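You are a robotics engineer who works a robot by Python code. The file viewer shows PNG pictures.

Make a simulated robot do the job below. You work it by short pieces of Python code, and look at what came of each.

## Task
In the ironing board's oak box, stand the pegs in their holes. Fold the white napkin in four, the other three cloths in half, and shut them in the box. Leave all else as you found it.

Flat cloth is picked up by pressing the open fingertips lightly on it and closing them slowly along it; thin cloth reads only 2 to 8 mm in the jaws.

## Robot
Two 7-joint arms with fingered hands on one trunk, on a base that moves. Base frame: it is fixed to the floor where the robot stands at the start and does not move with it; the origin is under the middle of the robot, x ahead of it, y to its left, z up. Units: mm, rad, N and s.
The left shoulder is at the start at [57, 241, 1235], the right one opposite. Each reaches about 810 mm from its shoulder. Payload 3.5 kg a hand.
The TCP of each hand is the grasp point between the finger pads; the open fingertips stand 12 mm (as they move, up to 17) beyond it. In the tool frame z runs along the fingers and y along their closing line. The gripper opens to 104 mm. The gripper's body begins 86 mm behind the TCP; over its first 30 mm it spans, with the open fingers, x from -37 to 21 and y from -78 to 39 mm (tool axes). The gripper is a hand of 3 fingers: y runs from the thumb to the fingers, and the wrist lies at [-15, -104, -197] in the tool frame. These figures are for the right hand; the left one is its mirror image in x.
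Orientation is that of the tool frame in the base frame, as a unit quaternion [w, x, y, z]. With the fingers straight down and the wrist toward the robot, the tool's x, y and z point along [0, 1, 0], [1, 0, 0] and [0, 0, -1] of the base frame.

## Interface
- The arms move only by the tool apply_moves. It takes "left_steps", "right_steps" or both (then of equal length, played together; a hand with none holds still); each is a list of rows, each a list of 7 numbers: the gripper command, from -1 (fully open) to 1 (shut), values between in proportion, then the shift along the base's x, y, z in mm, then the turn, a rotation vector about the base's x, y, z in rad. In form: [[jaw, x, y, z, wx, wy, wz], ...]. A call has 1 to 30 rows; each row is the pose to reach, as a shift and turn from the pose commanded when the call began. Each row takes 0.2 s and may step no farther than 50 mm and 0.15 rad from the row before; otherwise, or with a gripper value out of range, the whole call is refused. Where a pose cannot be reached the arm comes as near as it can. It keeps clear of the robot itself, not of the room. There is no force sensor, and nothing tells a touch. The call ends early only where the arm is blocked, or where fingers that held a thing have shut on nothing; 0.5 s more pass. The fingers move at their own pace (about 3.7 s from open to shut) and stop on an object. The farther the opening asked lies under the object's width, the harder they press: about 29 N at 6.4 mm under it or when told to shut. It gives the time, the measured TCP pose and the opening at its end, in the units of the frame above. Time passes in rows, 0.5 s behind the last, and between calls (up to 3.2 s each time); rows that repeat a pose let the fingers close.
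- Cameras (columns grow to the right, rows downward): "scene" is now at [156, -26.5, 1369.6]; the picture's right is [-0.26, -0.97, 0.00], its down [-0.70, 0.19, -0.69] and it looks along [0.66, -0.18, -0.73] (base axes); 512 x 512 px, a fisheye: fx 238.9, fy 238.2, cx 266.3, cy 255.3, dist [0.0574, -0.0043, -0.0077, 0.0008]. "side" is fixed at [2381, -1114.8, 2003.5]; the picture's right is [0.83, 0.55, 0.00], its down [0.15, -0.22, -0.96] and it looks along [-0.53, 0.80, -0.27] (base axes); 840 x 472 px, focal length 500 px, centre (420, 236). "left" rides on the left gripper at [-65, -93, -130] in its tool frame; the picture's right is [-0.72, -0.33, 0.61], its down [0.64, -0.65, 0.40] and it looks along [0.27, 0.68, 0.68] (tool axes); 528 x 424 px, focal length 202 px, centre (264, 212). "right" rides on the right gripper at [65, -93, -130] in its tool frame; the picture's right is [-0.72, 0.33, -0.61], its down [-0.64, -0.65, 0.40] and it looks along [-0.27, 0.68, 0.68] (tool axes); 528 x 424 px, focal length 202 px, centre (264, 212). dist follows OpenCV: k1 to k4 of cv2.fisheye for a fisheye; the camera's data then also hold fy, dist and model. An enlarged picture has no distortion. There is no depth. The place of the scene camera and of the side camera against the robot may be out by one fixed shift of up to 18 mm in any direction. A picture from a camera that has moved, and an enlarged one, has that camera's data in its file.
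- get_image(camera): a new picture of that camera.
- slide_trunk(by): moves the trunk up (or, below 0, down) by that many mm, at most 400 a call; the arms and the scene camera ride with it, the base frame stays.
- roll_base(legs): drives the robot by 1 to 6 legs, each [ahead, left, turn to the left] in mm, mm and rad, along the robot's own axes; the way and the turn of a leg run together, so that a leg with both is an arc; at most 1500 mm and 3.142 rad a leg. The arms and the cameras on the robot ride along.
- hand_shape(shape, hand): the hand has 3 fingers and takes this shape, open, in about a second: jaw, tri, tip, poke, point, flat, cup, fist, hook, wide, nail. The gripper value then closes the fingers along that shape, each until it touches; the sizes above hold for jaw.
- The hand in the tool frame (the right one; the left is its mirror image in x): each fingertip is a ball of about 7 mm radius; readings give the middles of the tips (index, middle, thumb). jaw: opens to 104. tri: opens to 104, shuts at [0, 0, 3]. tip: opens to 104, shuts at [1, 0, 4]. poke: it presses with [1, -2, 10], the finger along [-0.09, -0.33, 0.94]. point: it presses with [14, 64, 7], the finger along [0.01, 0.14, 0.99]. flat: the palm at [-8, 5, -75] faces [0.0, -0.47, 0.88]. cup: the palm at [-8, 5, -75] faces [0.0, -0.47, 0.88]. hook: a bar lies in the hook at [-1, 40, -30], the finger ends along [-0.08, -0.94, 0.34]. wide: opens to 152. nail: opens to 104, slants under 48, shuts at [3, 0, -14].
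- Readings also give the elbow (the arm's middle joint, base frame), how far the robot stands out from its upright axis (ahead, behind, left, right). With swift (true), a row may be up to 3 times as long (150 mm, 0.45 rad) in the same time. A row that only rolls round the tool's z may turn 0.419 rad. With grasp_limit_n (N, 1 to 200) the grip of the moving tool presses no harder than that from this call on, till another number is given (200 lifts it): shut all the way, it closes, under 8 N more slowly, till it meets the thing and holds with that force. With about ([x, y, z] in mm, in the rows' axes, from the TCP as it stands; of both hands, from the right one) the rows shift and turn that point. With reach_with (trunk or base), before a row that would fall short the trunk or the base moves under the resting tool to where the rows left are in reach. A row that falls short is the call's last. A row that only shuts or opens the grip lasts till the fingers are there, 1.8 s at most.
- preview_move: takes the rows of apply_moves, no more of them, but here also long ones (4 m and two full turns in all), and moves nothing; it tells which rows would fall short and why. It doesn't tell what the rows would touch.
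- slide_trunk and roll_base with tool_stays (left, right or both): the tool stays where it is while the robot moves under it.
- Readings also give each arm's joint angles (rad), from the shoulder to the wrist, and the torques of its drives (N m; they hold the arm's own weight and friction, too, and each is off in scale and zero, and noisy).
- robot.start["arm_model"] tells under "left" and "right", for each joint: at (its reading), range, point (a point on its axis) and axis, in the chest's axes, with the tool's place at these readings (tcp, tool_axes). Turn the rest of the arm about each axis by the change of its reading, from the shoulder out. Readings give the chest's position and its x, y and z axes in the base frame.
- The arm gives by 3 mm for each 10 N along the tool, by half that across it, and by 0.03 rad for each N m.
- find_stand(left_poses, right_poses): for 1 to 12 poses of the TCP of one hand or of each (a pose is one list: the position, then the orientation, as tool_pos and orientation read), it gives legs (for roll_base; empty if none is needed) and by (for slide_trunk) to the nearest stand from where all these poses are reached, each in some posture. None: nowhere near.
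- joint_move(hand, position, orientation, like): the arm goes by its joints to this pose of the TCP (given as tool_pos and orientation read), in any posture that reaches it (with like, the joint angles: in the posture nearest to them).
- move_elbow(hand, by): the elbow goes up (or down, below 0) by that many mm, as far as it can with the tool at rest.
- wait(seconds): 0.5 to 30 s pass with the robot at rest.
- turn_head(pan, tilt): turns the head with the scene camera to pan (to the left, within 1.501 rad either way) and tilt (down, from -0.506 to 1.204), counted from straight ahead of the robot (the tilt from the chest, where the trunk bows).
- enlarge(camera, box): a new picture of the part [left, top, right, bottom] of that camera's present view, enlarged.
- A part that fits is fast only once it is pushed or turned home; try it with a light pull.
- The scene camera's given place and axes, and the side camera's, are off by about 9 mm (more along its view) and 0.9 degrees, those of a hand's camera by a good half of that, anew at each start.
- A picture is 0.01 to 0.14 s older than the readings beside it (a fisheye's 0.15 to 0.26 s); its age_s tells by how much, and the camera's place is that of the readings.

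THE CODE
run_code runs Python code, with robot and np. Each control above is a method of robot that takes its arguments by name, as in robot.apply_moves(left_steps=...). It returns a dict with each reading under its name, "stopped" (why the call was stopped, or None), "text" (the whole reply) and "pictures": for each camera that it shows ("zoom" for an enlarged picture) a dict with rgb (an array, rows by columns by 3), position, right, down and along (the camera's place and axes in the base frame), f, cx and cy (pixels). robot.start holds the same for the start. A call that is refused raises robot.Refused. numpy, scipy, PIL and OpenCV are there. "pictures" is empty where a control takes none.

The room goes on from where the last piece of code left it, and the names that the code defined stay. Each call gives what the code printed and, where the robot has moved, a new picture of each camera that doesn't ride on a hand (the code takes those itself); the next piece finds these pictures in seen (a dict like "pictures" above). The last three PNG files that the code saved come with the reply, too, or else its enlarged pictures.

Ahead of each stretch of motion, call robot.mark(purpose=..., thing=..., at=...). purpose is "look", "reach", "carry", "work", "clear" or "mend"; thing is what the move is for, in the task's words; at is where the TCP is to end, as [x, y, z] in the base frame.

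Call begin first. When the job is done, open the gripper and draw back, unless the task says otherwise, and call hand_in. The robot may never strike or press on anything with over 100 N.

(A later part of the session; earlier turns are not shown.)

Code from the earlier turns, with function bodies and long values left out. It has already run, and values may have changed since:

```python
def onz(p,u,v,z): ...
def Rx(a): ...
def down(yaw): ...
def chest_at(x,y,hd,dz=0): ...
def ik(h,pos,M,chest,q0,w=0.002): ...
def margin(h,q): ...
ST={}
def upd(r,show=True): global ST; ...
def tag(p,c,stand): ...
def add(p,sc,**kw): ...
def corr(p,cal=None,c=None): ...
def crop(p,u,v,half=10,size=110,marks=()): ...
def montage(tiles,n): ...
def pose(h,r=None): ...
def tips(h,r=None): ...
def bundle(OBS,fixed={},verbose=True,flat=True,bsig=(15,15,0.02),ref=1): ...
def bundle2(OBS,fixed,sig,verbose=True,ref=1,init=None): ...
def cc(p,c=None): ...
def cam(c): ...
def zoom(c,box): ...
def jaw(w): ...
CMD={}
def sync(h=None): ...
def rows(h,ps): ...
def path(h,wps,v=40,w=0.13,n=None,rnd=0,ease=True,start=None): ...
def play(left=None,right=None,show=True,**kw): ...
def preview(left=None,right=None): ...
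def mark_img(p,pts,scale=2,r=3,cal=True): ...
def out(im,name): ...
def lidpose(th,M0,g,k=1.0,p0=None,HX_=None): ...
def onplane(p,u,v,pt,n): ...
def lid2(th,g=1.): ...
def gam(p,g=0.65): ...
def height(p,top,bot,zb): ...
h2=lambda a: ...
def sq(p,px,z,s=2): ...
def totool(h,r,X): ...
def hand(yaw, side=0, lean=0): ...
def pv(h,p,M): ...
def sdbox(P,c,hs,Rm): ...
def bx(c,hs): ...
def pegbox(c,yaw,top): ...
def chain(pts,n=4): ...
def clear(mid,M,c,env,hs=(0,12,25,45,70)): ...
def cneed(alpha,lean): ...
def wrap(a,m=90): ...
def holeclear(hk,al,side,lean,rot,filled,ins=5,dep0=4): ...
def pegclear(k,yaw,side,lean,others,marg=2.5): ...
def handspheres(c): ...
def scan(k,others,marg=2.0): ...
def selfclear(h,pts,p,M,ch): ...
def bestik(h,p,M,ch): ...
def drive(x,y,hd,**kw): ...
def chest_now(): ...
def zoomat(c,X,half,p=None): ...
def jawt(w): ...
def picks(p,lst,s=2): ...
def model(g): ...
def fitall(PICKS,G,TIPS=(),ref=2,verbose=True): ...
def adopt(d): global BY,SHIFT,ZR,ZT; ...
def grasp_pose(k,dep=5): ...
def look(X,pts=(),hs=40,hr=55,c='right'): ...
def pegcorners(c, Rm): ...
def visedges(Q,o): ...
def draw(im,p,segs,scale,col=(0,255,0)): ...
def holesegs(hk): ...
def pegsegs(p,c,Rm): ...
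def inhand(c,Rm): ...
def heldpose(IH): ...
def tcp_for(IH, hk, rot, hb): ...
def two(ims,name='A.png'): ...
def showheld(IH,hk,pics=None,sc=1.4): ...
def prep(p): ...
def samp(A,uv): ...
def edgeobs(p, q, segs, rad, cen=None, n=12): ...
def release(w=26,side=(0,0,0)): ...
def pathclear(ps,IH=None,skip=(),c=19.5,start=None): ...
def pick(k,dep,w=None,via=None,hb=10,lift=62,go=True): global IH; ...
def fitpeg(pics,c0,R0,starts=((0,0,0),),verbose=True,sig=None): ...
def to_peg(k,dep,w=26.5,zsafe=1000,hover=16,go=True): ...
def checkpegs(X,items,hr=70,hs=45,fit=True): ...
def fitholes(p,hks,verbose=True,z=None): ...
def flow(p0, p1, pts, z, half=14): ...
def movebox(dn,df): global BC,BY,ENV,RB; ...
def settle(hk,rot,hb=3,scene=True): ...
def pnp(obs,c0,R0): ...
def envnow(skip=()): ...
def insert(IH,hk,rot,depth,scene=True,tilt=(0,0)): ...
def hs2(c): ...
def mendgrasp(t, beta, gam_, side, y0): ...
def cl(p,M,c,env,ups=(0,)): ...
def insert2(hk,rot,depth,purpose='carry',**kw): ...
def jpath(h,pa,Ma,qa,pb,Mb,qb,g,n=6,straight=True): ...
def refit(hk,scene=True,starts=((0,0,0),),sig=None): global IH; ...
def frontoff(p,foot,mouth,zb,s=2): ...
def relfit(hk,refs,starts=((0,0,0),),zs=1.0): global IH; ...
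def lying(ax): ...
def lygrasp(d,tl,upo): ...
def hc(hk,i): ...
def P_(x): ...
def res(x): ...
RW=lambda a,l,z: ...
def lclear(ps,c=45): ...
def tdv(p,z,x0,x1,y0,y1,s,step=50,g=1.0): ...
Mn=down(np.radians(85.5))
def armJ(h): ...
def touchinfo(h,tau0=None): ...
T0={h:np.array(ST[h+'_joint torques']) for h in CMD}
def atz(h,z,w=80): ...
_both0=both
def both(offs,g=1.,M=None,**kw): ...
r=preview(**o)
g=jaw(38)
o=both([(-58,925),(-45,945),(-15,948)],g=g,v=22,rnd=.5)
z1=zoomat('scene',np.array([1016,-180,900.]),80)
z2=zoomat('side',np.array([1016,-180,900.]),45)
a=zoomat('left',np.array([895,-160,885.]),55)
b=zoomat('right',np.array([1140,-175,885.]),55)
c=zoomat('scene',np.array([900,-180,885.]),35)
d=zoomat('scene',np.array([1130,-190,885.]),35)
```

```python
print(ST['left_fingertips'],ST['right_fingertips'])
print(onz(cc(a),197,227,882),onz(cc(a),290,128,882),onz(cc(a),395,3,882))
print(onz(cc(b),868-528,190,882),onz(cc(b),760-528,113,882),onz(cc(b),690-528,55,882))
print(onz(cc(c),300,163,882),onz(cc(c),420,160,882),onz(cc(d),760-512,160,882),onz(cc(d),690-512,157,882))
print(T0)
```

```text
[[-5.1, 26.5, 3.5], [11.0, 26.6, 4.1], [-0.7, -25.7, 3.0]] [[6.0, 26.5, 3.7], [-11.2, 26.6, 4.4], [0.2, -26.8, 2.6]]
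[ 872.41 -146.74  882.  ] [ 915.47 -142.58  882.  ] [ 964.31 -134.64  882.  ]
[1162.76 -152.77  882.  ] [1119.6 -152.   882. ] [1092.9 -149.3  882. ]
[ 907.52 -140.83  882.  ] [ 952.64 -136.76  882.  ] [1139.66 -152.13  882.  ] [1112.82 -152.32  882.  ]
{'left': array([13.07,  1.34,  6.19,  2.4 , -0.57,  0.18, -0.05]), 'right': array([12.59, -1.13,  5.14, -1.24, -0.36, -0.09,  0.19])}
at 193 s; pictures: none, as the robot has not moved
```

```python
FO=np.array([0,23.6,4.1]); g=jaw(32)
E={'left':np.array([905.,-142-5.5]),'right':np.array([1131.,-152-5.5])}
def fp(h,dy,z,lean,yaw=88):
    M=hand(yaw,0,lean); return [np.r_[E[h]+[0,dy],z]-M@FO,M,g]
o={h:path(h,[fp(h,0,905,-12),fp(h,0,886.2,-12)],v=14,w=.06,rnd=.4,n=7) for h in E}
r=preview(**o)
if 'every row' in r['text']:
    robot.mark(purpose='reach',thing='white napkin',at=[float(v) for v in o['right'][-1][0]])
    play(**o)
    for h in E: touchinfo(h); print(tips(h).round(1))
    a=zoomat('left',np.array([900,-160,885.]),55); b=zoomat('right',np.array([1135,-170,885.]),55)
    two([a['rgb'],b['rgb']],'A.png'); z2=zoomat('side',np.array([1100,-180,900.]),30); out(z2['rgb'],'B.png')
```

```text
every row is in reach
left fingertips at the last pose, as now bent (base frame): [[911.0, -145.0, 885.0], [894.0, -144.0, 885.0], [903.0, -195.0, 897.0]]
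right fingertips at the last pose, as now bent (base frame): [[1125.0, -154.0, 885.0], [1142.0, -155.0, 885.0], [1129.0, -206.0, 897.0]]
t 194.3 left [ 904.  -168.3  896.8] err [-0.22  1.42  1.68] [ 0.3 -0.4 -0.3] w 31.5 q [1.253, 0.576, -1.429, 1.758, 0.799, -1.372, 1.211] elb [636.0, -355.0, 1128.0] chest [1005.6, -636.9, 1236.7]
t 194.3 right [1129.5 -179.1  896. ] err [-0.72  0.62  0.88] [ 0.2 -0.1 -0.2] w 30.8 q [1.726, 0.456, -2.058, 1.742, 1.04, -1.031, 1.522] elb [1368.0, -349.0, 1236.0] chest [1005.6, -636.9, 1236.7]
left cmd z 895.1 err 1.68 tips z [888.9 888.1 898.6]
[[ 911.2 -148.   888.9]
 [ 893.8 -146.4  888.1]
 [ 902.9 -192.6  898.6]]
right cmd z 895.1 err 0.88 tips z [887.  886.5 898.5]
[[1123.9 -158.   887. ]
 [1141.6 -157.5  886.5]
 [1128.9 -202.3  898.5]]
at 194 s; pictures: scene, side, A.png, B.png
```

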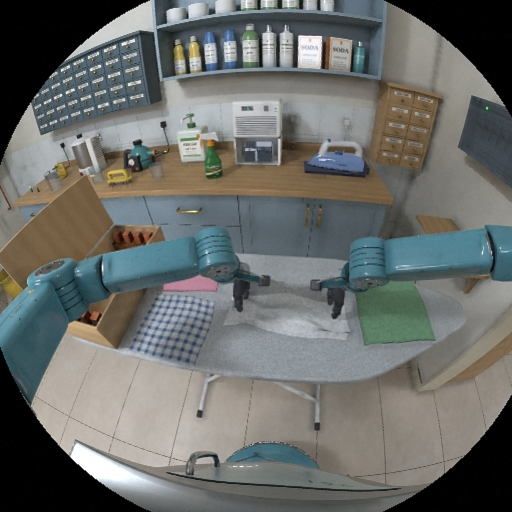

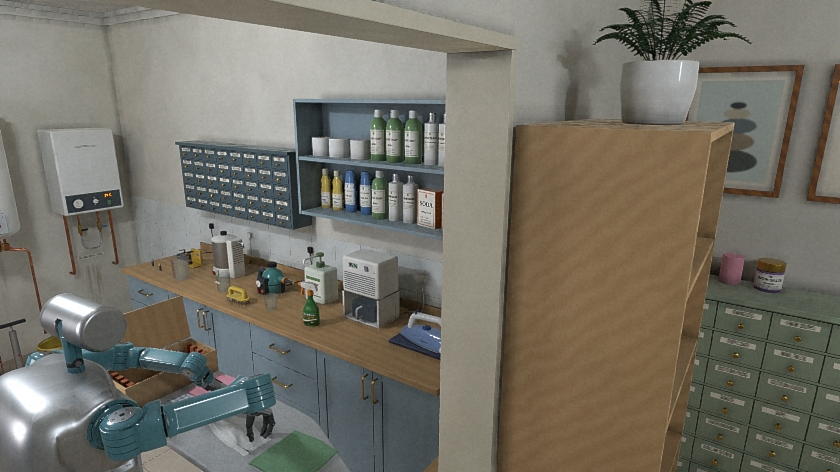

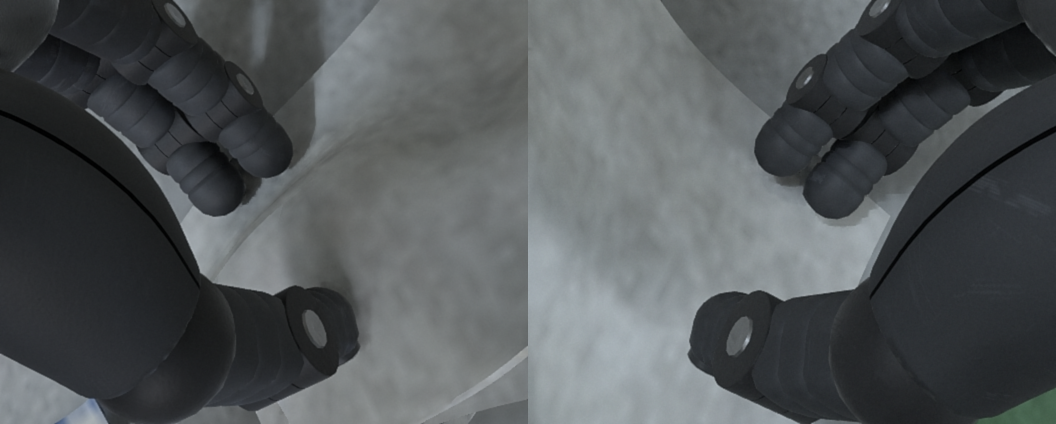

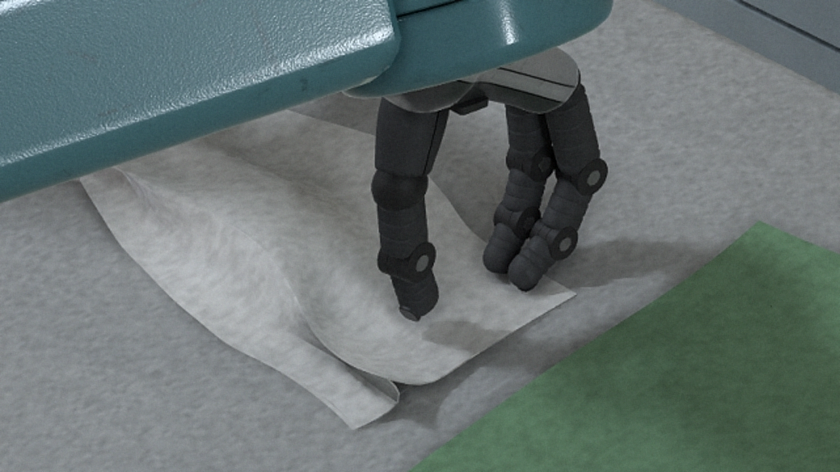

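```python
ZT={'left':886.2,'right':885.4}
o={h:path(h,[fp(h,8,ZT[h],-12),fp(h,35,ZT[h],-9),fp(h,58,ZT[h],0.5)],v=9,w=.045,n=9) for h in E}
robot.mark(purpose='work',thing='white napkin',at=[float(v) for v in o['right'][-1][0]])
play(**o)
for h in E: touchinfo(h); print(tips(h).round(1))
a=zoomat('left',np.array([900,-110,885.]),70); b=zoomat('right',np.array([1135,-120,885.]),70)
two([a['rgb'],b['rgb']],'A.png'); z2=zoomat('side',np.array([1100,-160,900.]),30); out(z2['rgb'],'B.png')
z1=zoomat('scene',np.array([1016,-160,900.]),75); out(z1['rgb'],'C.png')
```

```text
t 196.5 left [ 904.9 -113.4  892.5] err [ 0.72 -0.28  2.41] [-0.   0.  -0.3] w 31.7 q [1.236, 0.548, -1.463, 1.665, 0.571, -1.227, 1.25] elb [644.0, -354.0, 1123.0] chest [1005.8, -638.2, 1238.2]
t 196.5 right [1129.9 -123.4  892. ] err [-0.28 -0.28  2.71] [-0.   0.  -0.1] w 32.2 q [1.67, 0.419, -2.066, 1.642, 0.766, -0.981, 1.641] elb [1358.0, -345.0, 1221.0] chest [1005.8, -638.2, 1238.2]
left cmd z 890.1 err 2.41 tips z [889.1 889.2 889.1]
[[ 912.2  -90.8  889.1]
 [ 895.2  -88.9  889.2]
 [ 903.8 -137.6  889.1]]
right cmd z 889.3 err 2.71 tips z [886.5 888.3 889.1]
[[1124.7  -96.8  886.5]
 [1140.7  -99.7  888.3]
 [1129.2 -148.6  889.1]]
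at 196 s; pictures: scene, side, A.png, B.png, C.png
```

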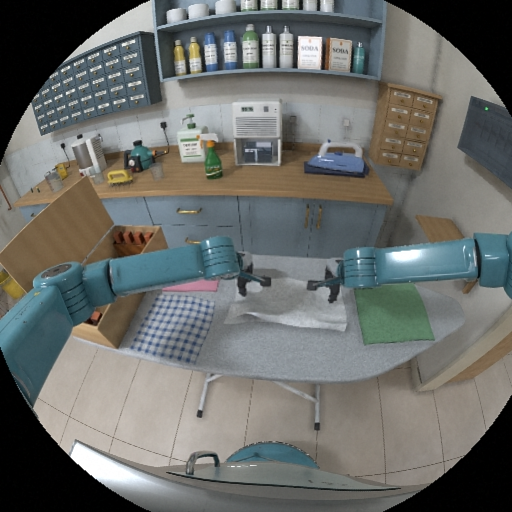

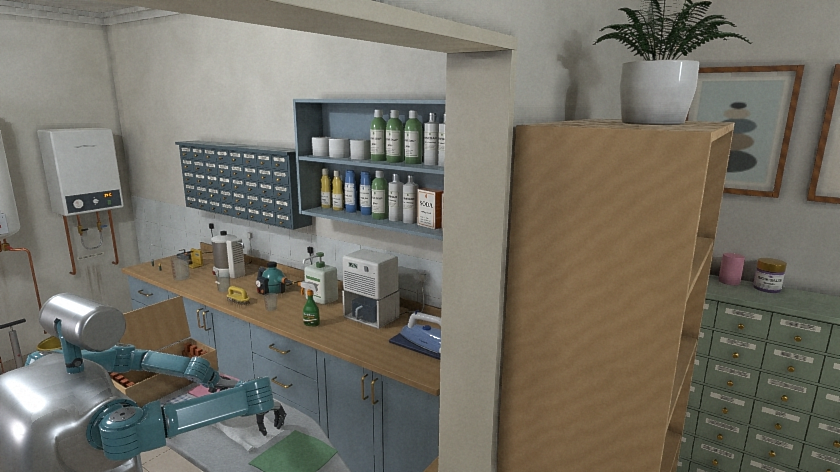

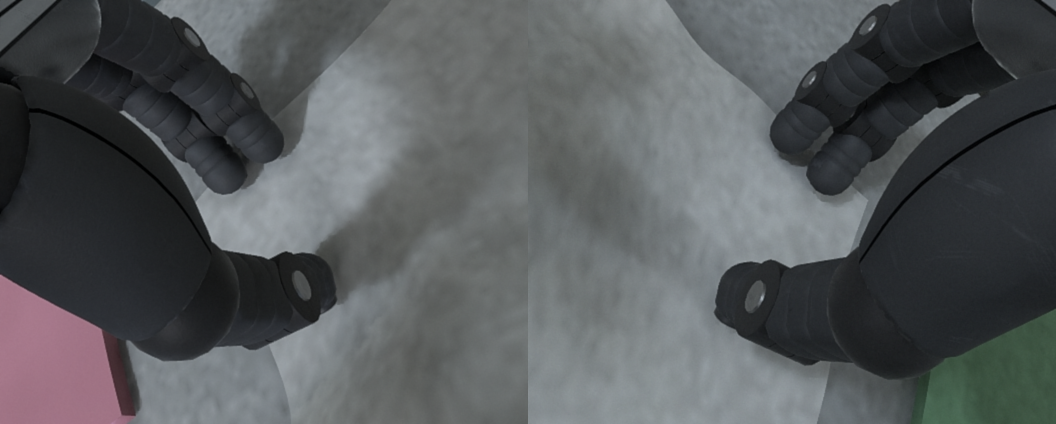

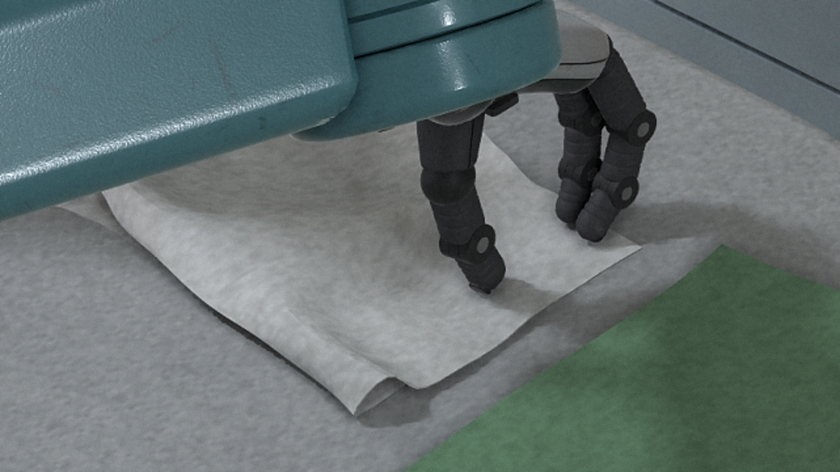

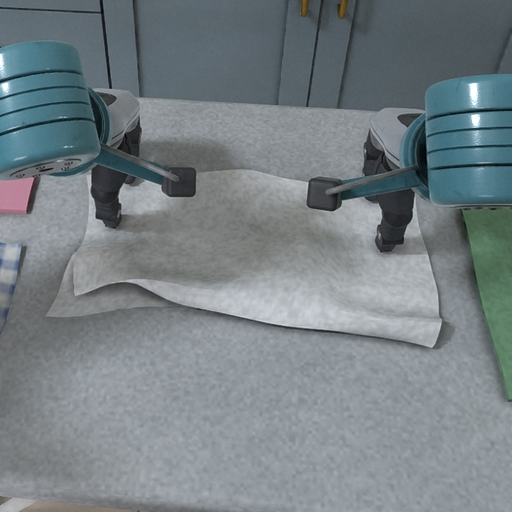

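```python
o={}
for h in E:
    p,M,g0=CMD[h]; p=p+[0,0,0.6]
    o[h]=[[p,M,gg] for gg in list(np.linspace(g0,1,9)[1:])+[1]]
robot.mark(purpose='reach',thing='white napkin',at=[float(v) for v in o['right'][-1][0]])
play(**o,grasp_limit_n=15)
for h in E: touchinfo(h); print(tips(h).round(1))
a=zoomat('left',np.array([900,-110,885.]),60); b=zoomat('right',np.array([1135,-120,885.]),60)
two([a['rgb'],b['rgb']],'A.png'); z2=zoomat('side',np.array([1100,-150,900.]),28); out(z2['rgb'],'B.png')
z1=zoomat('scene',np.array([1016,-160,900.]),75); out(z1['rgb'],'C.png')
```

```text
t 205.0 left [ 905.2 -112.   892.4] err [1.02 1.12 1.71] [ 0.2 -0.1 -0.4] w 0.0 q [1.236, 0.548, -1.463, 1.663, 0.567, -1.223, 1.251] elb [644.0, -354.0, 1123.0] chest [1005.7, -637.5, 1238.1]
t 205.0 right [1128.9 -123.2  891.8] err [-1.28 -0.08  1.91] [0.1 0.1 0.1] w 0.0 q [1.67, 0.419, -2.066, 1.646, 0.763, -0.981, 1.644] elb [1358.0, -345.0, 1221.0] chest [1005.7, -637.5, 1238.1]
left cmd z 890.7 err 1.71 tips z [888.5 888.3 889. ]
[[ 907.3 -108.   888.5]
 [ 892.8 -111.8  888.3]
 [ 902.6 -114.9  889. ]]
right cmd z 889.9 err 1.91 tips z [887.3 887.2 888.3]
[[1123.9 -119.5  887.3]
 [1139.7 -125.2  887.2]
 [1130.  -125.9  888.3]]
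at 210 s; pictures: scene, side, A.png, B.png, C.png
```

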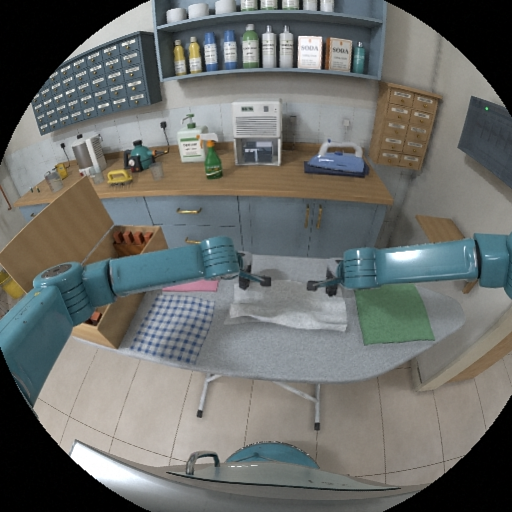

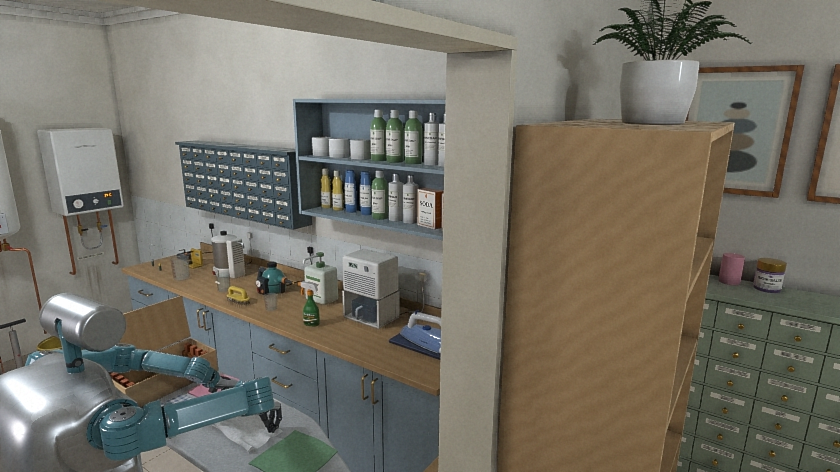

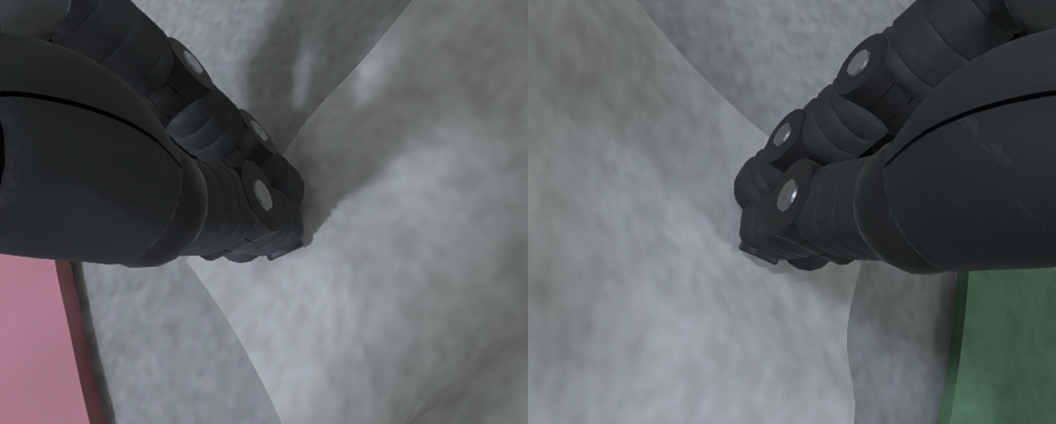

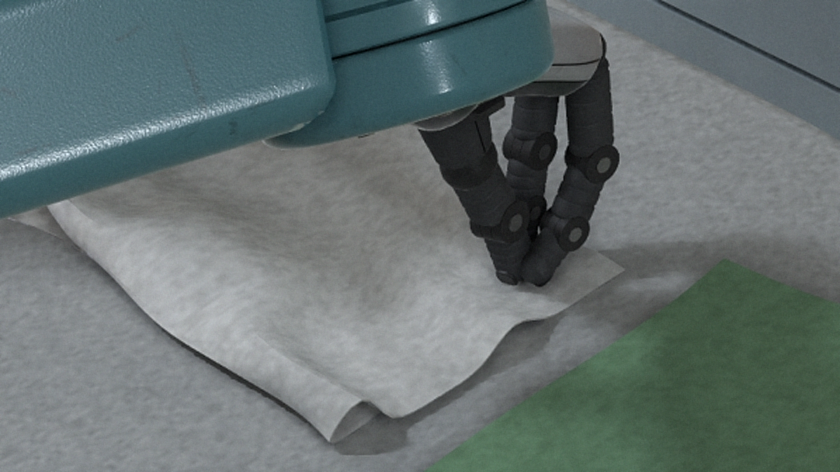

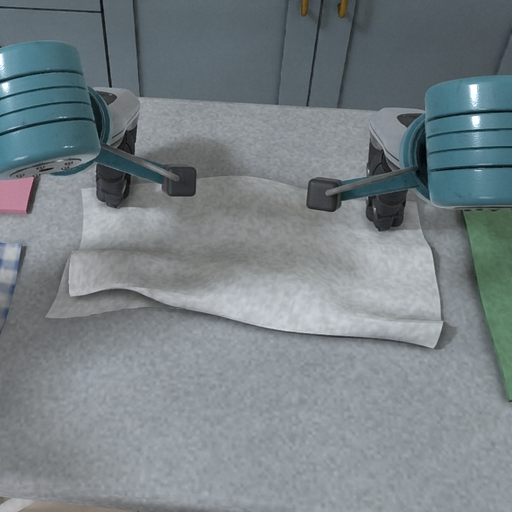

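```python
a=zoomat('left',np.array([930,-105,885.]),110); b=zoomat('right',np.array([1105,-115,885.]),110)
out(tdv(z1,883,840,1200,-290,-60,2.5,step=25),'A.png')
two([tdv(a,882,870,1000,-170,-60,4,step=25),tdv(b,882,1040,1170,-180,-70,4,step=25)],'B.png')
z3=zoomat('side',np.array([1160,-180,885.]),14); out(z3['rgb'],'C.png')
```

```text
at 215 s; pictures: A.png, B.png, C.png
```

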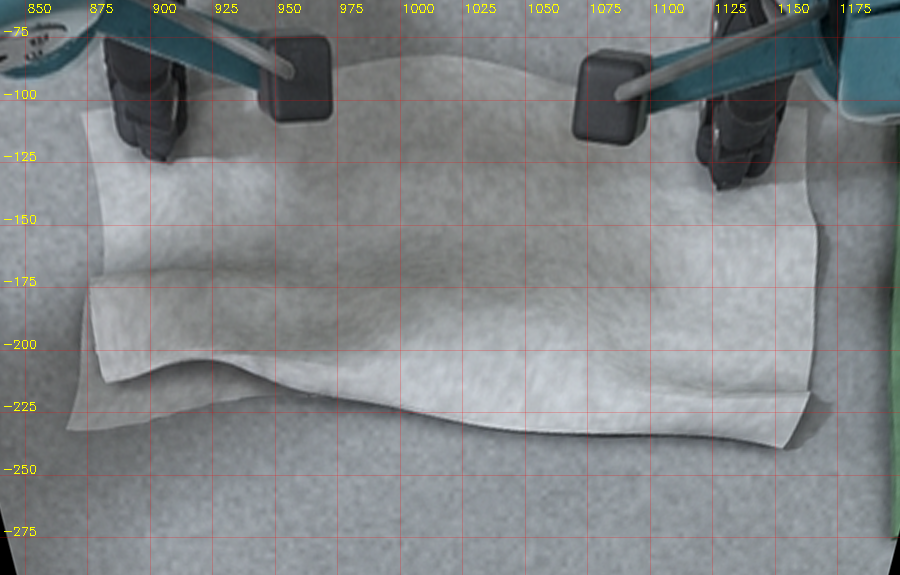

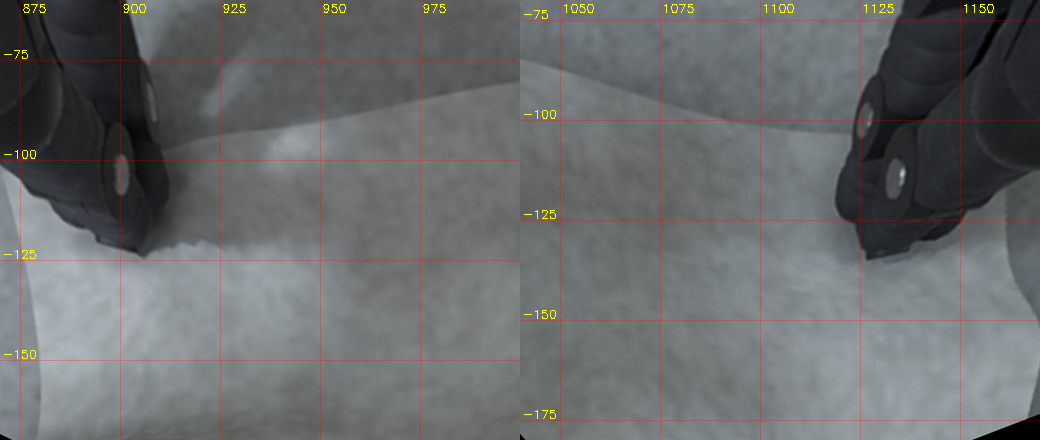

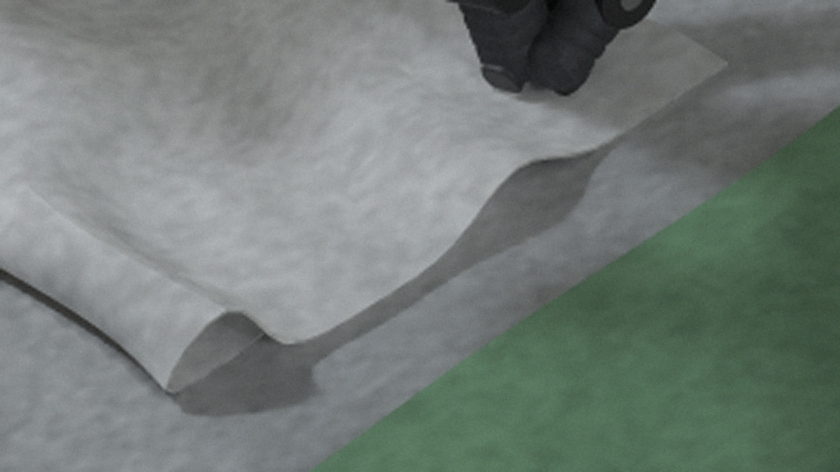

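```python
def onx(p,u,v,x):
    A=onz(p,u,v,880.); B=onz(p,u,v,900.); t=(x-A[0])/(B[0]-A[0]); return A+t*(B-A)
c0=onz(cc(z3),727,65,881); print(c0)
pts=np.array([onx(cc(z3),u,v,c0[0]+dx) for u,v,dx in[(727,65,0),(600,148,0),(520,168,0),(420,275,0),(300,345,0),(225,312,-3),(170,392,-10)]])
print(pts.round(1)); print(np.linalg.norm(np.diff(pts,axis=0),axis=1))
```

```text
[1165.9  -101.85  881.  ]
[[1165.9 -101.9  881. ]
 [1165.9 -137.2  882.2]
 [1165.9 -158.2  890.5]
 [1165.9 -185.5  881.7]
 [1165.9 -216.2  884.7]
 [1162.9 -231.1  901. ]
 [1155.9 -240.6  885.1]]
[35.36 22.57 28.69 30.83 22.27 19.81]
at 215 s; pictures: none, as the robot has not moved
```

```python
g=jaw(55); FO=np.array([0,35.2,4.2])
E={'left':np.array([905.,-99-10.]),'right':np.array([1131.,-104-10.])}
ZT={'left':886.2,'right':885.6}
o={}
for h in E:
    up=[CMD[h][0]+[0,-3,10],CMD[h][1],jaw(12)]
    o[h]=path(h,[up],v=8,n=2,ease=False)
    o[h]+=path(h,[fp(h,0,899,-10)],start=up,n=8)
    for k in range(2,10): o[h][k][2]=g
    o[h]+=path(h,[fp(h,0,ZT[h],-10)],start=o[h][-1],n=3)
r=preview(**o)
if 'every row' in r['text']:
    robot.mark(purpose='mend',thing='white napkin',at=[float(v) for v in o['right'][-1][0]])
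    play(**o)
    for h in E: touchinfo(h); print(tips(h).round(1),ST[h+'_fingertips'])
    a=zoomat('left',np.array([900,-120,885.]),60); b=zoomat('right',np.array([1135,-130,885.]),60)
    two([a['rgb'],b['rgb']],'A.png'); z2=zoomat('side',np.array([1100,-150,900.]),28); out(z2['rgb'],'B.png')
```

```text
every row is in reach
left fingertips at the last pose, as now bent (base frame): [[906.0, -139.0, 891.0], [892.0, -142.0, 892.0], [902.0, -146.0, 892.0]]
right fingertips at the last pose, as now bent (base frame): [[1125.0, -145.0, 891.0], [1141.0, -149.0, 892.0], [1131.0, -151.0, 892.0]]
t 219.9 left [ 903.7 -141.8  898.1] err [-0.12  1.12  1.65] [ 0.2 -0.3 -0.2] w 53.6 q [1.279, 0.55, -1.447, 1.667, 0.794, -1.312, 1.178] elb [643.0, -349.0, 1134.0] chest [1005.7, -637.3, 1237.6]
t 219.9 right [1129.7 -147.3  897.4] err [-0.12  0.62  1.55] [ 0.2 -0.1 -0.1] w 52.2 q [1.714, 0.419, -2.049, 1.623, 1.051, -0.988, 1.459] elb [1358.0, -345.0, 1233.0] chest [1005.7, -637.3, 1237.6]
left cmd z 896.4 err 1.65 tips z [887.8 888.1 901.3]
[[ 910.9 -110.4  887.8]
 [ 893.5 -108.2  888.1]
 [ 902.1 -177.4  901.3]] [[-6.0, 32.9, 4.8], [11.5, 34.4, 4.2], [0.2, -35.7, 2.9]]
right cmd z 895.8 err 1.55 tips z [887.1 887.5 900.3]
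[[1124.5 -114.6  887.1]
 [1141.6 -114.7  887.5]
 [1128.7 -182.   900.3]] [[6.4, 33.8, 4.6], [-10.7, 34.2, 4.2], [-0.3, -34.7, 3.0]]
at 220 s; pictures: scene, side, A.png, B.png
```

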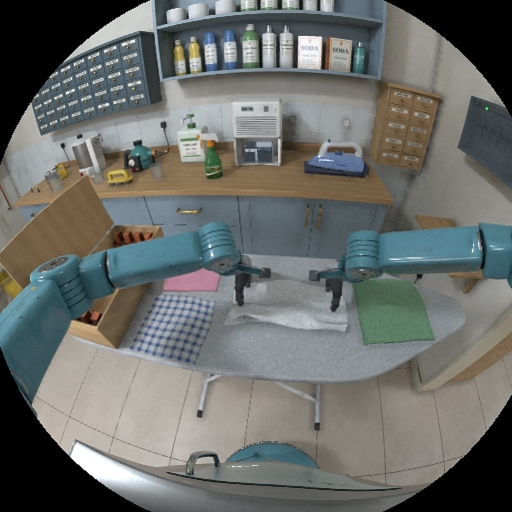

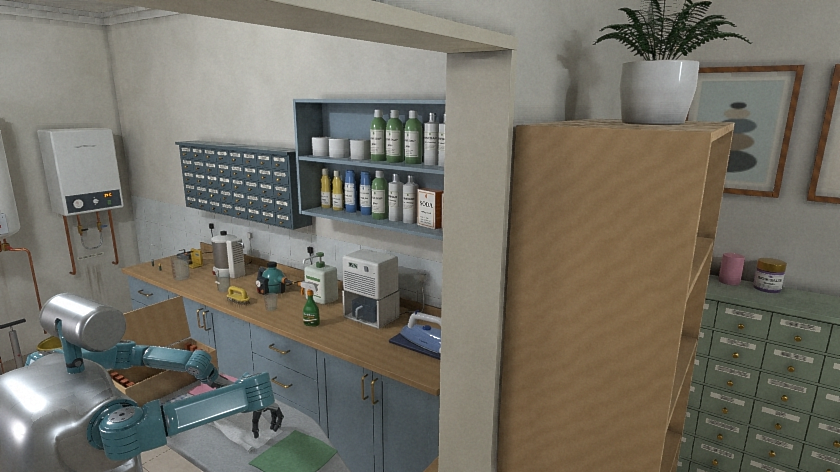

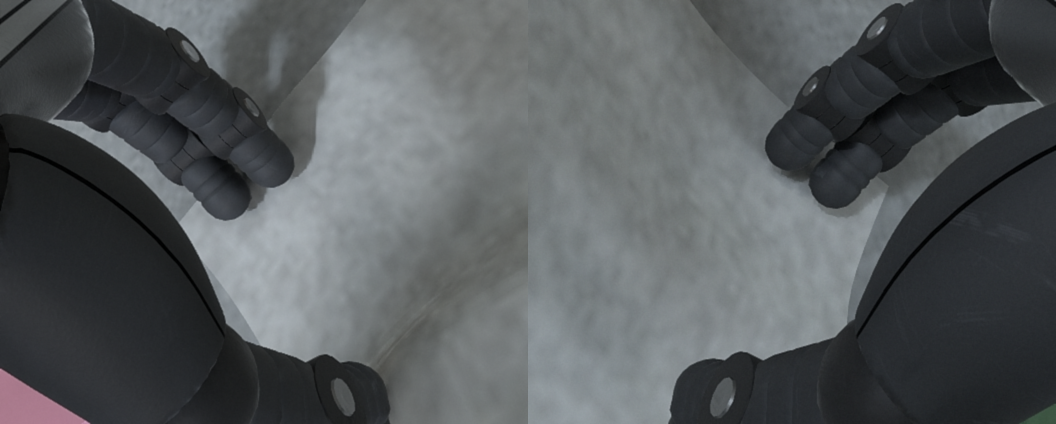

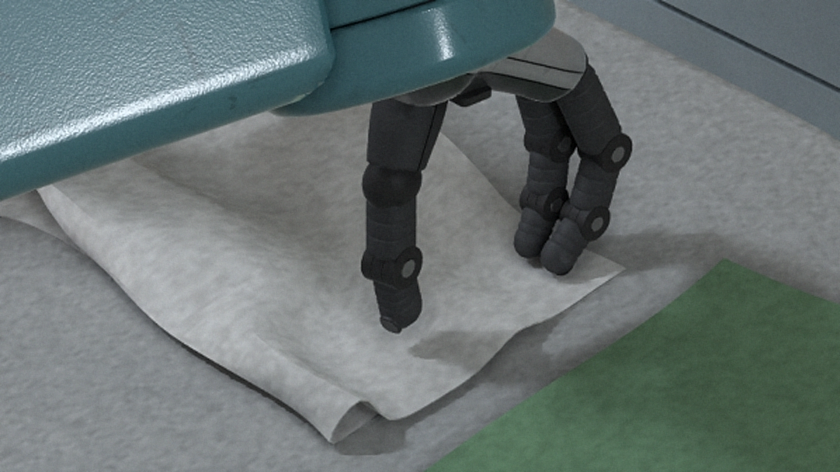

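```python
o={h:path(h,[fp(h,8,ZT[h],-10),fp(h,28,ZT[h],-7),fp(h,44,ZT[h]+.4,0.8)],v=9,w=.045,n=7) for h in E}
robot.mark(purpose='reach',thing='white napkin',at=[float(v) for v in o['right'][-1][0]])
play(**o)
for h in E: touchinfo(h); print(tips(h).round(1))
o={}
for h in E:
    p,M,g0=CMD[h]
    o[h]=[[p,M,gg] for gg in [jaw(40),jaw(28)]]
play(**o,grasp_limit_n=15)
for h in E: touchinfo(h); print(tips(h).round(1))
a=zoomat('left',np.array([900,-100,885.]),60); b=zoomat('right',np.array([1135,-105,885.]),60)
two([a['rgb'],b['rgb']],'A.png'); z2=zoomat('side',np.array([1100,-130,900.]),28); out(z2['rgb'],'B.png')
z1=zoomat('scene',np.array([1016,-140,900.]),75); out(z1['rgb'],'C.png')
```

```text
t 221.8 left [ 904.8 -100.3  892.5] err [ 1.03 -0.07  2.19] [ 0.2 -0.2  0.1] w 56.8 q [1.246, 0.532, -1.459, 1.614, 0.578, -1.203, 1.234] elb [648.0, -351.0, 1124.0] chest [1005.8, -637.8, 1236.9]
t 221.8 right [1129.5 -106.2  891.8] err [-0.27 -0.97  2.09] [0.  0.4 0.1] w 57.0 q [1.674, 0.393, -2.072, 1.567, 0.799, -0.935, 1.602] elb [1351.0, -342.0, 1221.0] chest [1005.8, -637.8, 1236.9]
left cmd z 890.3 err 2.19 tips z [889.2 889.5 887.9]
[[ 912.   -64.8  889.2]
 [ 895.   -64.6  889.5]
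 [ 903.4 -137.3  887.9]]
right cmd z 889.7 err 2.09 tips z [888.5 888.3 889.3]
[[1124.3  -69.8  888.5]
 [1141.   -71.5  888.3]
 [1128.2 -142.7  889.3]]
t 224.0 left [903.7 -99.3 891.6] err [-0.07  0.93  1.29] [ 0.2 -0.2  0.1] w 19.1 q [1.244, 0.534, -1.459, 1.614, 0.576, -1.199, 1.234] elb [648.0, -351.0, 1123.0] chest [1005.7, -636.9, 1236.8]
t 224.0 right [1129.6 -104.7  890.4] err [-0.17  0.53  0.69] [0.2 0.2 0.1] w 21.2 q [1.67, 0.391, -2.073, 1.566, 0.791, -0.935, 1.606] elb [1350.0, -342.0, 1220.0] chest [1005.7, -636.9, 1236.8]
left cmd z 890.3 err 1.29 tips z [889.3 888.9 889.6]
[[ 910.4  -84.6  889.3]
 [ 894.4  -84.3  888.9]
 [ 903.  -113.2  889.6]]
right cmd z 889.7 err 0.69 tips z [888.3 887.8 889.1]
[[1124.1  -91.2  888.3]
 [1142.   -88.   887.8]
 [1128.3 -117.1  889.1]]
at 224 s; pictures: scene, side, A.png, B.png, C.png
```

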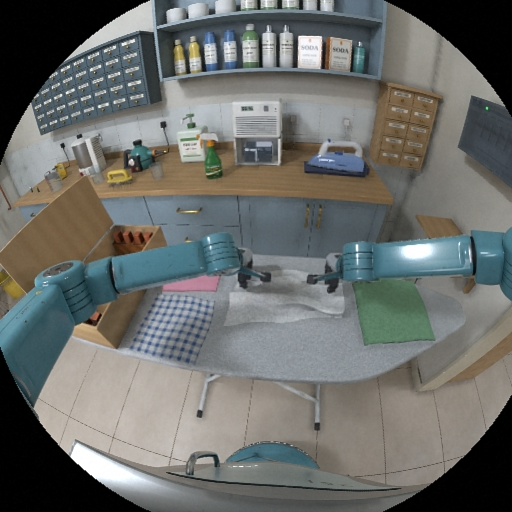

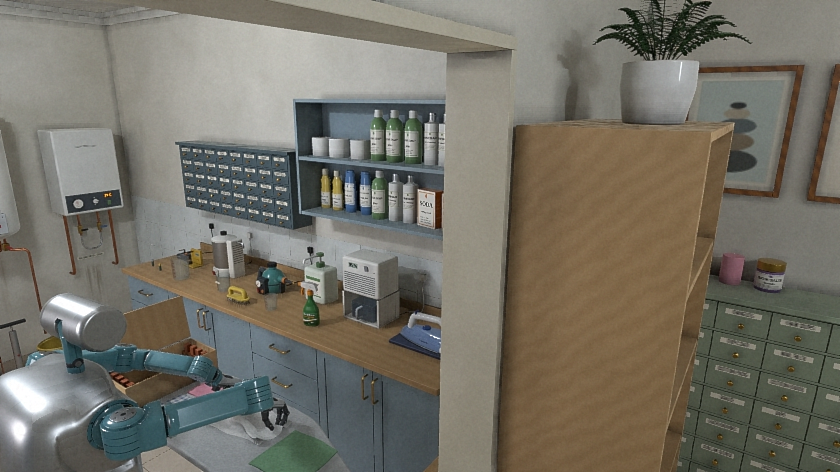

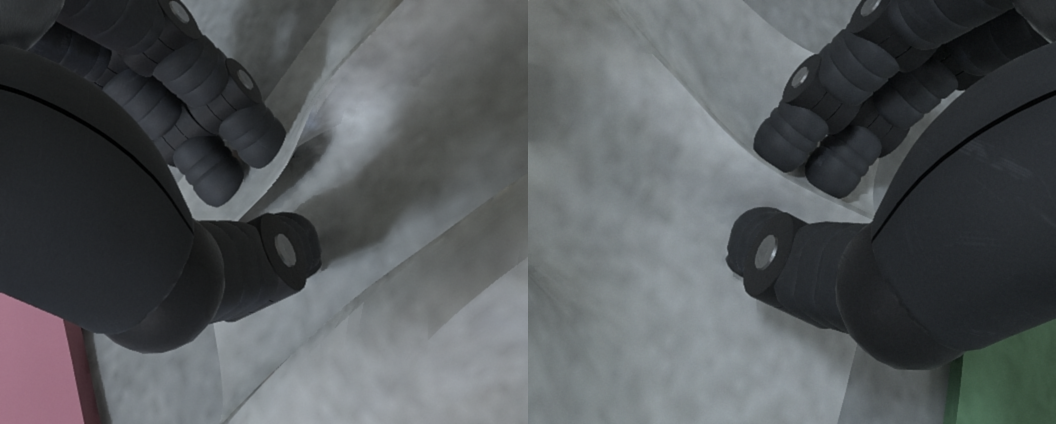

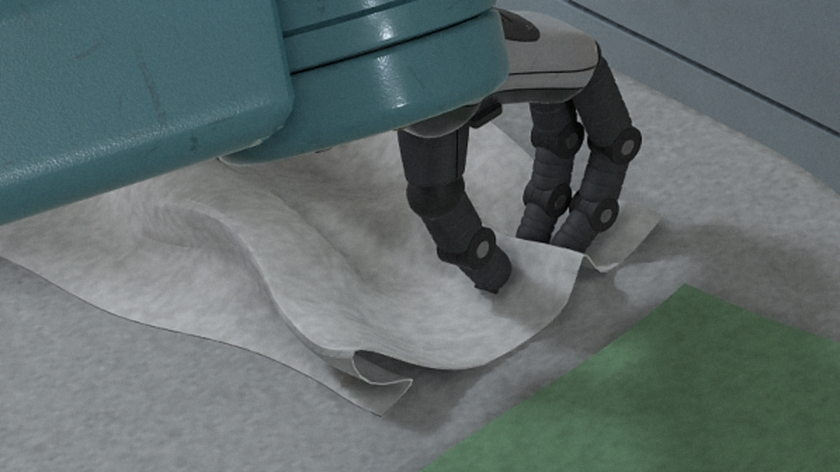

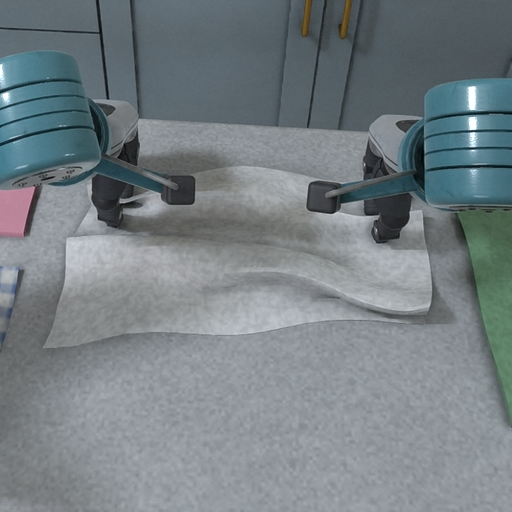

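```python
o={}
for h in E:
    p,M,g0=CMD[h]
    o[h]=[[p,M,1.]]
play(**o,grasp_limit_n=15)
for h in E: print(tips(h).round(1))
Mn=hand(88,0,0); P0_={h:np.r_[CMD[h][0][:2],880.] for h in E}
robot.mark(purpose='work',thing='white napkin',at=[float(v) for v in CMD['right'][0]+[0,0,50]])
o=both([(0,940)],v=12)
play(**o)
a=zoomat('left',np.array([900,-100,930.]),80); b=zoomat('right',np.array([1135,-105,930.]),80)
two([a['rgb'],b['rgb']],'A.png'); z2=zoomat('side',np.array([1100,-130,920.]),32); out(z2['rgb'],'B.png')
z1=zoomat('scene',np.array([1016,-140,900.]),75); out(z1['rgb'],'C.png')
```

```text
t 224.9 left [904.1 -98.5 892.1] err [0.33 1.73 1.79] [ 0.3 -0.2  0.1] w 14.0 q [1.246, 0.532, -1.459, 1.613, 0.572, -1.199, 1.236] elb [648.0, -351.0, 1123.0] chest [1005.9, -636.7, 1236.8]
t 224.9 right [1129.8 -105.   889.4] err [ 0.03  0.23 -0.31] [0.1 0.2 0.1] w 13.6 q [1.67, 0.391, -2.073, 1.566, 0.791, -0.935, 1.607] elb [1350.0, -342.0, 1219.0] chest [1005.9, -636.7, 1236.8]
[[ 909.9  -87.4  889.9]
 [ 893.1  -85.5  890. ]
 [ 905.  -104.4  891.9]]
[[1124.   -97.   887.3]
 [1140.7  -95.8  887.3]
 [1128.6 -110.6  889.4]]
t 226.9 left [903.6 -99.6 939.6] err [-0.17  0.63 -0.4 ] [ 0.1 -0.3  0.1] w 7.6 q [1.332, 0.553, -1.428, 1.674, 0.684, -1.285, 1.201] elb [642.0, -345.0, 1148.0] chest [1005.6, -636.6, 1237.4]
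t 226.9 right [1129.4 -105.1  939.5] err [-0.37  0.13 -0.5 ] [0.  0.1 0.1] w 3.7 q [1.777, 0.421, -2.042, 1.625, 0.925, -0.984, 1.525] elb [1358.0, -345.0, 1251.0] chest [1005.6, -636.6, 1237.4]
at 228 s; pictures: scene, side, A.png, B.png, C.png
```

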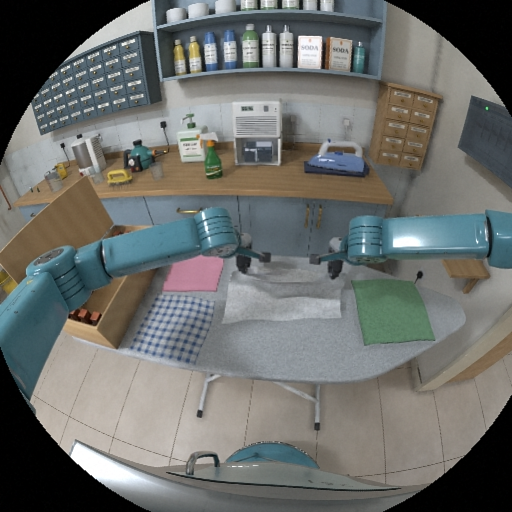

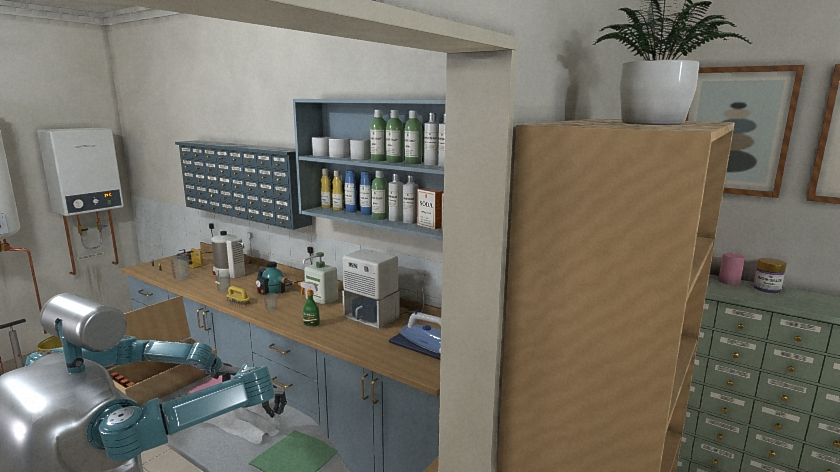

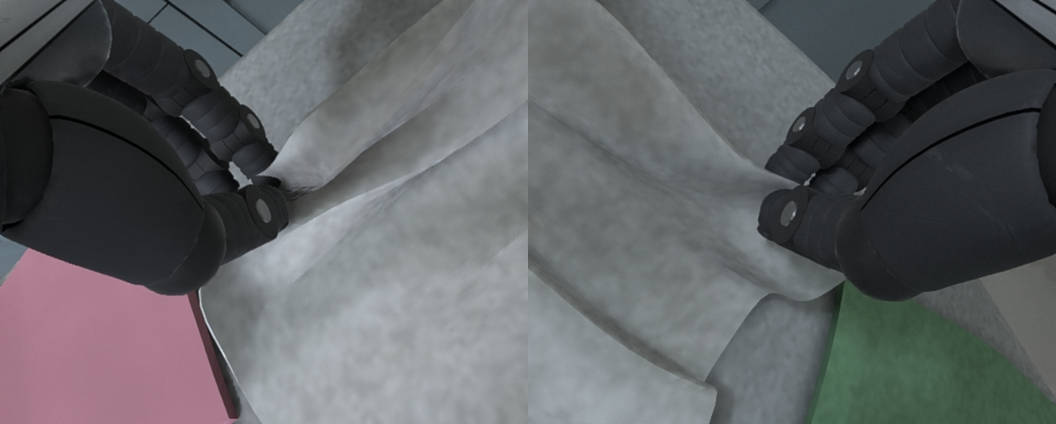

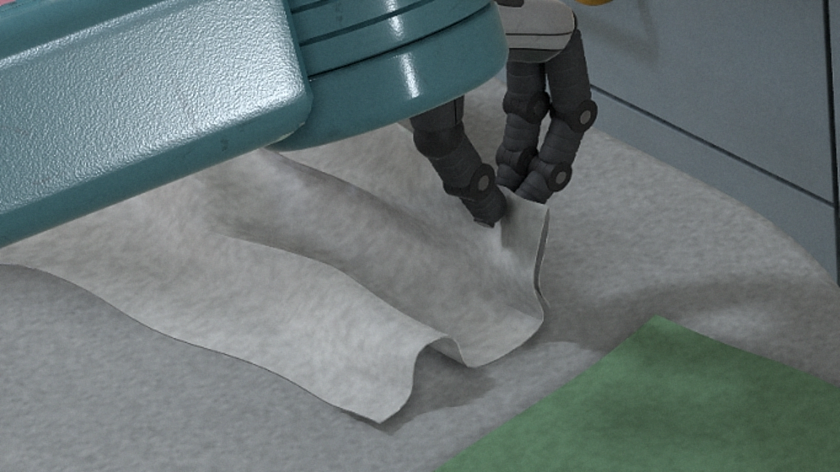

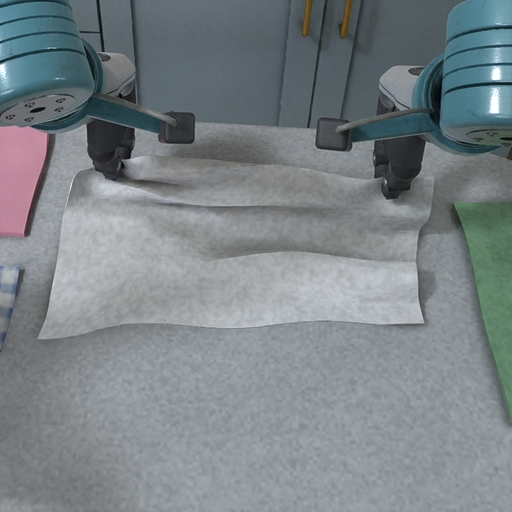

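```python
P0_['left'][0]-=1.5; P0_['right'][0]+=1.5
print(P0_)
o=both([(0,1000),(14,1060),(24,1088)],v=24,rnd=.5)
r=preview(**o)
if 'every row' in r['text']:
    robot.mark(purpose='work',thing='white napkin',at=[float(v) for v in o['right'][-1][0]])
    play(**o)
    z2=zoomat('side',np.array([1050,-90,980.]),50); out(z2['rgb'],'B.png')
    z1=zoomat('scene',np.array([1016,-90,980.]),85); out(z1['rgb'],'C.png')
    two([cam('left')['rgb'],cam('right')['rgb']],'A.png')
```

```text
{'left': array([ 902.27, -100.23,  880.  ]), 'right': array([1131.27, -105.23,  880.  ])}
every row is in reach
left fingertips at the last pose, as now bent (base frame): [[910.0, -67.0, 1084.0], [892.0, -68.0, 1084.0], [904.0, -80.0, 1087.0]]
right fingertips at the last pose, as now bent (base frame): [[1127.0, -74.0, 1084.0], [1142.0, -75.0, 1086.0], [1131.0, -87.0, 1086.0]]
t 229.5 left [ 903.   -75.7 1087.8] err [-0.11  0.55 -0.2 ] [-0.  -0.3  0.1] w 7.4 q [1.585, 0.511, -1.285, 1.599, 0.939, -1.482, 1.03] elb [654.0, -326.0, 1220.0] chest [1005.6, -636.9, 1238.4]
t 229.5 right [1131.6  -80.6 1087.8] err [-0.51  0.65 -0.2 ] [0.  0.1 0.1] w 3.5 q [2.014, 0.433, -1.904, 1.545, 1.279, -1.114, 1.223] elb [1360.0, -359.0, 1323.0] chest [1005.6, -636.9, 1238.4]
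at 230 s; pictures: scene, side, B.png, C.png, A.png
```

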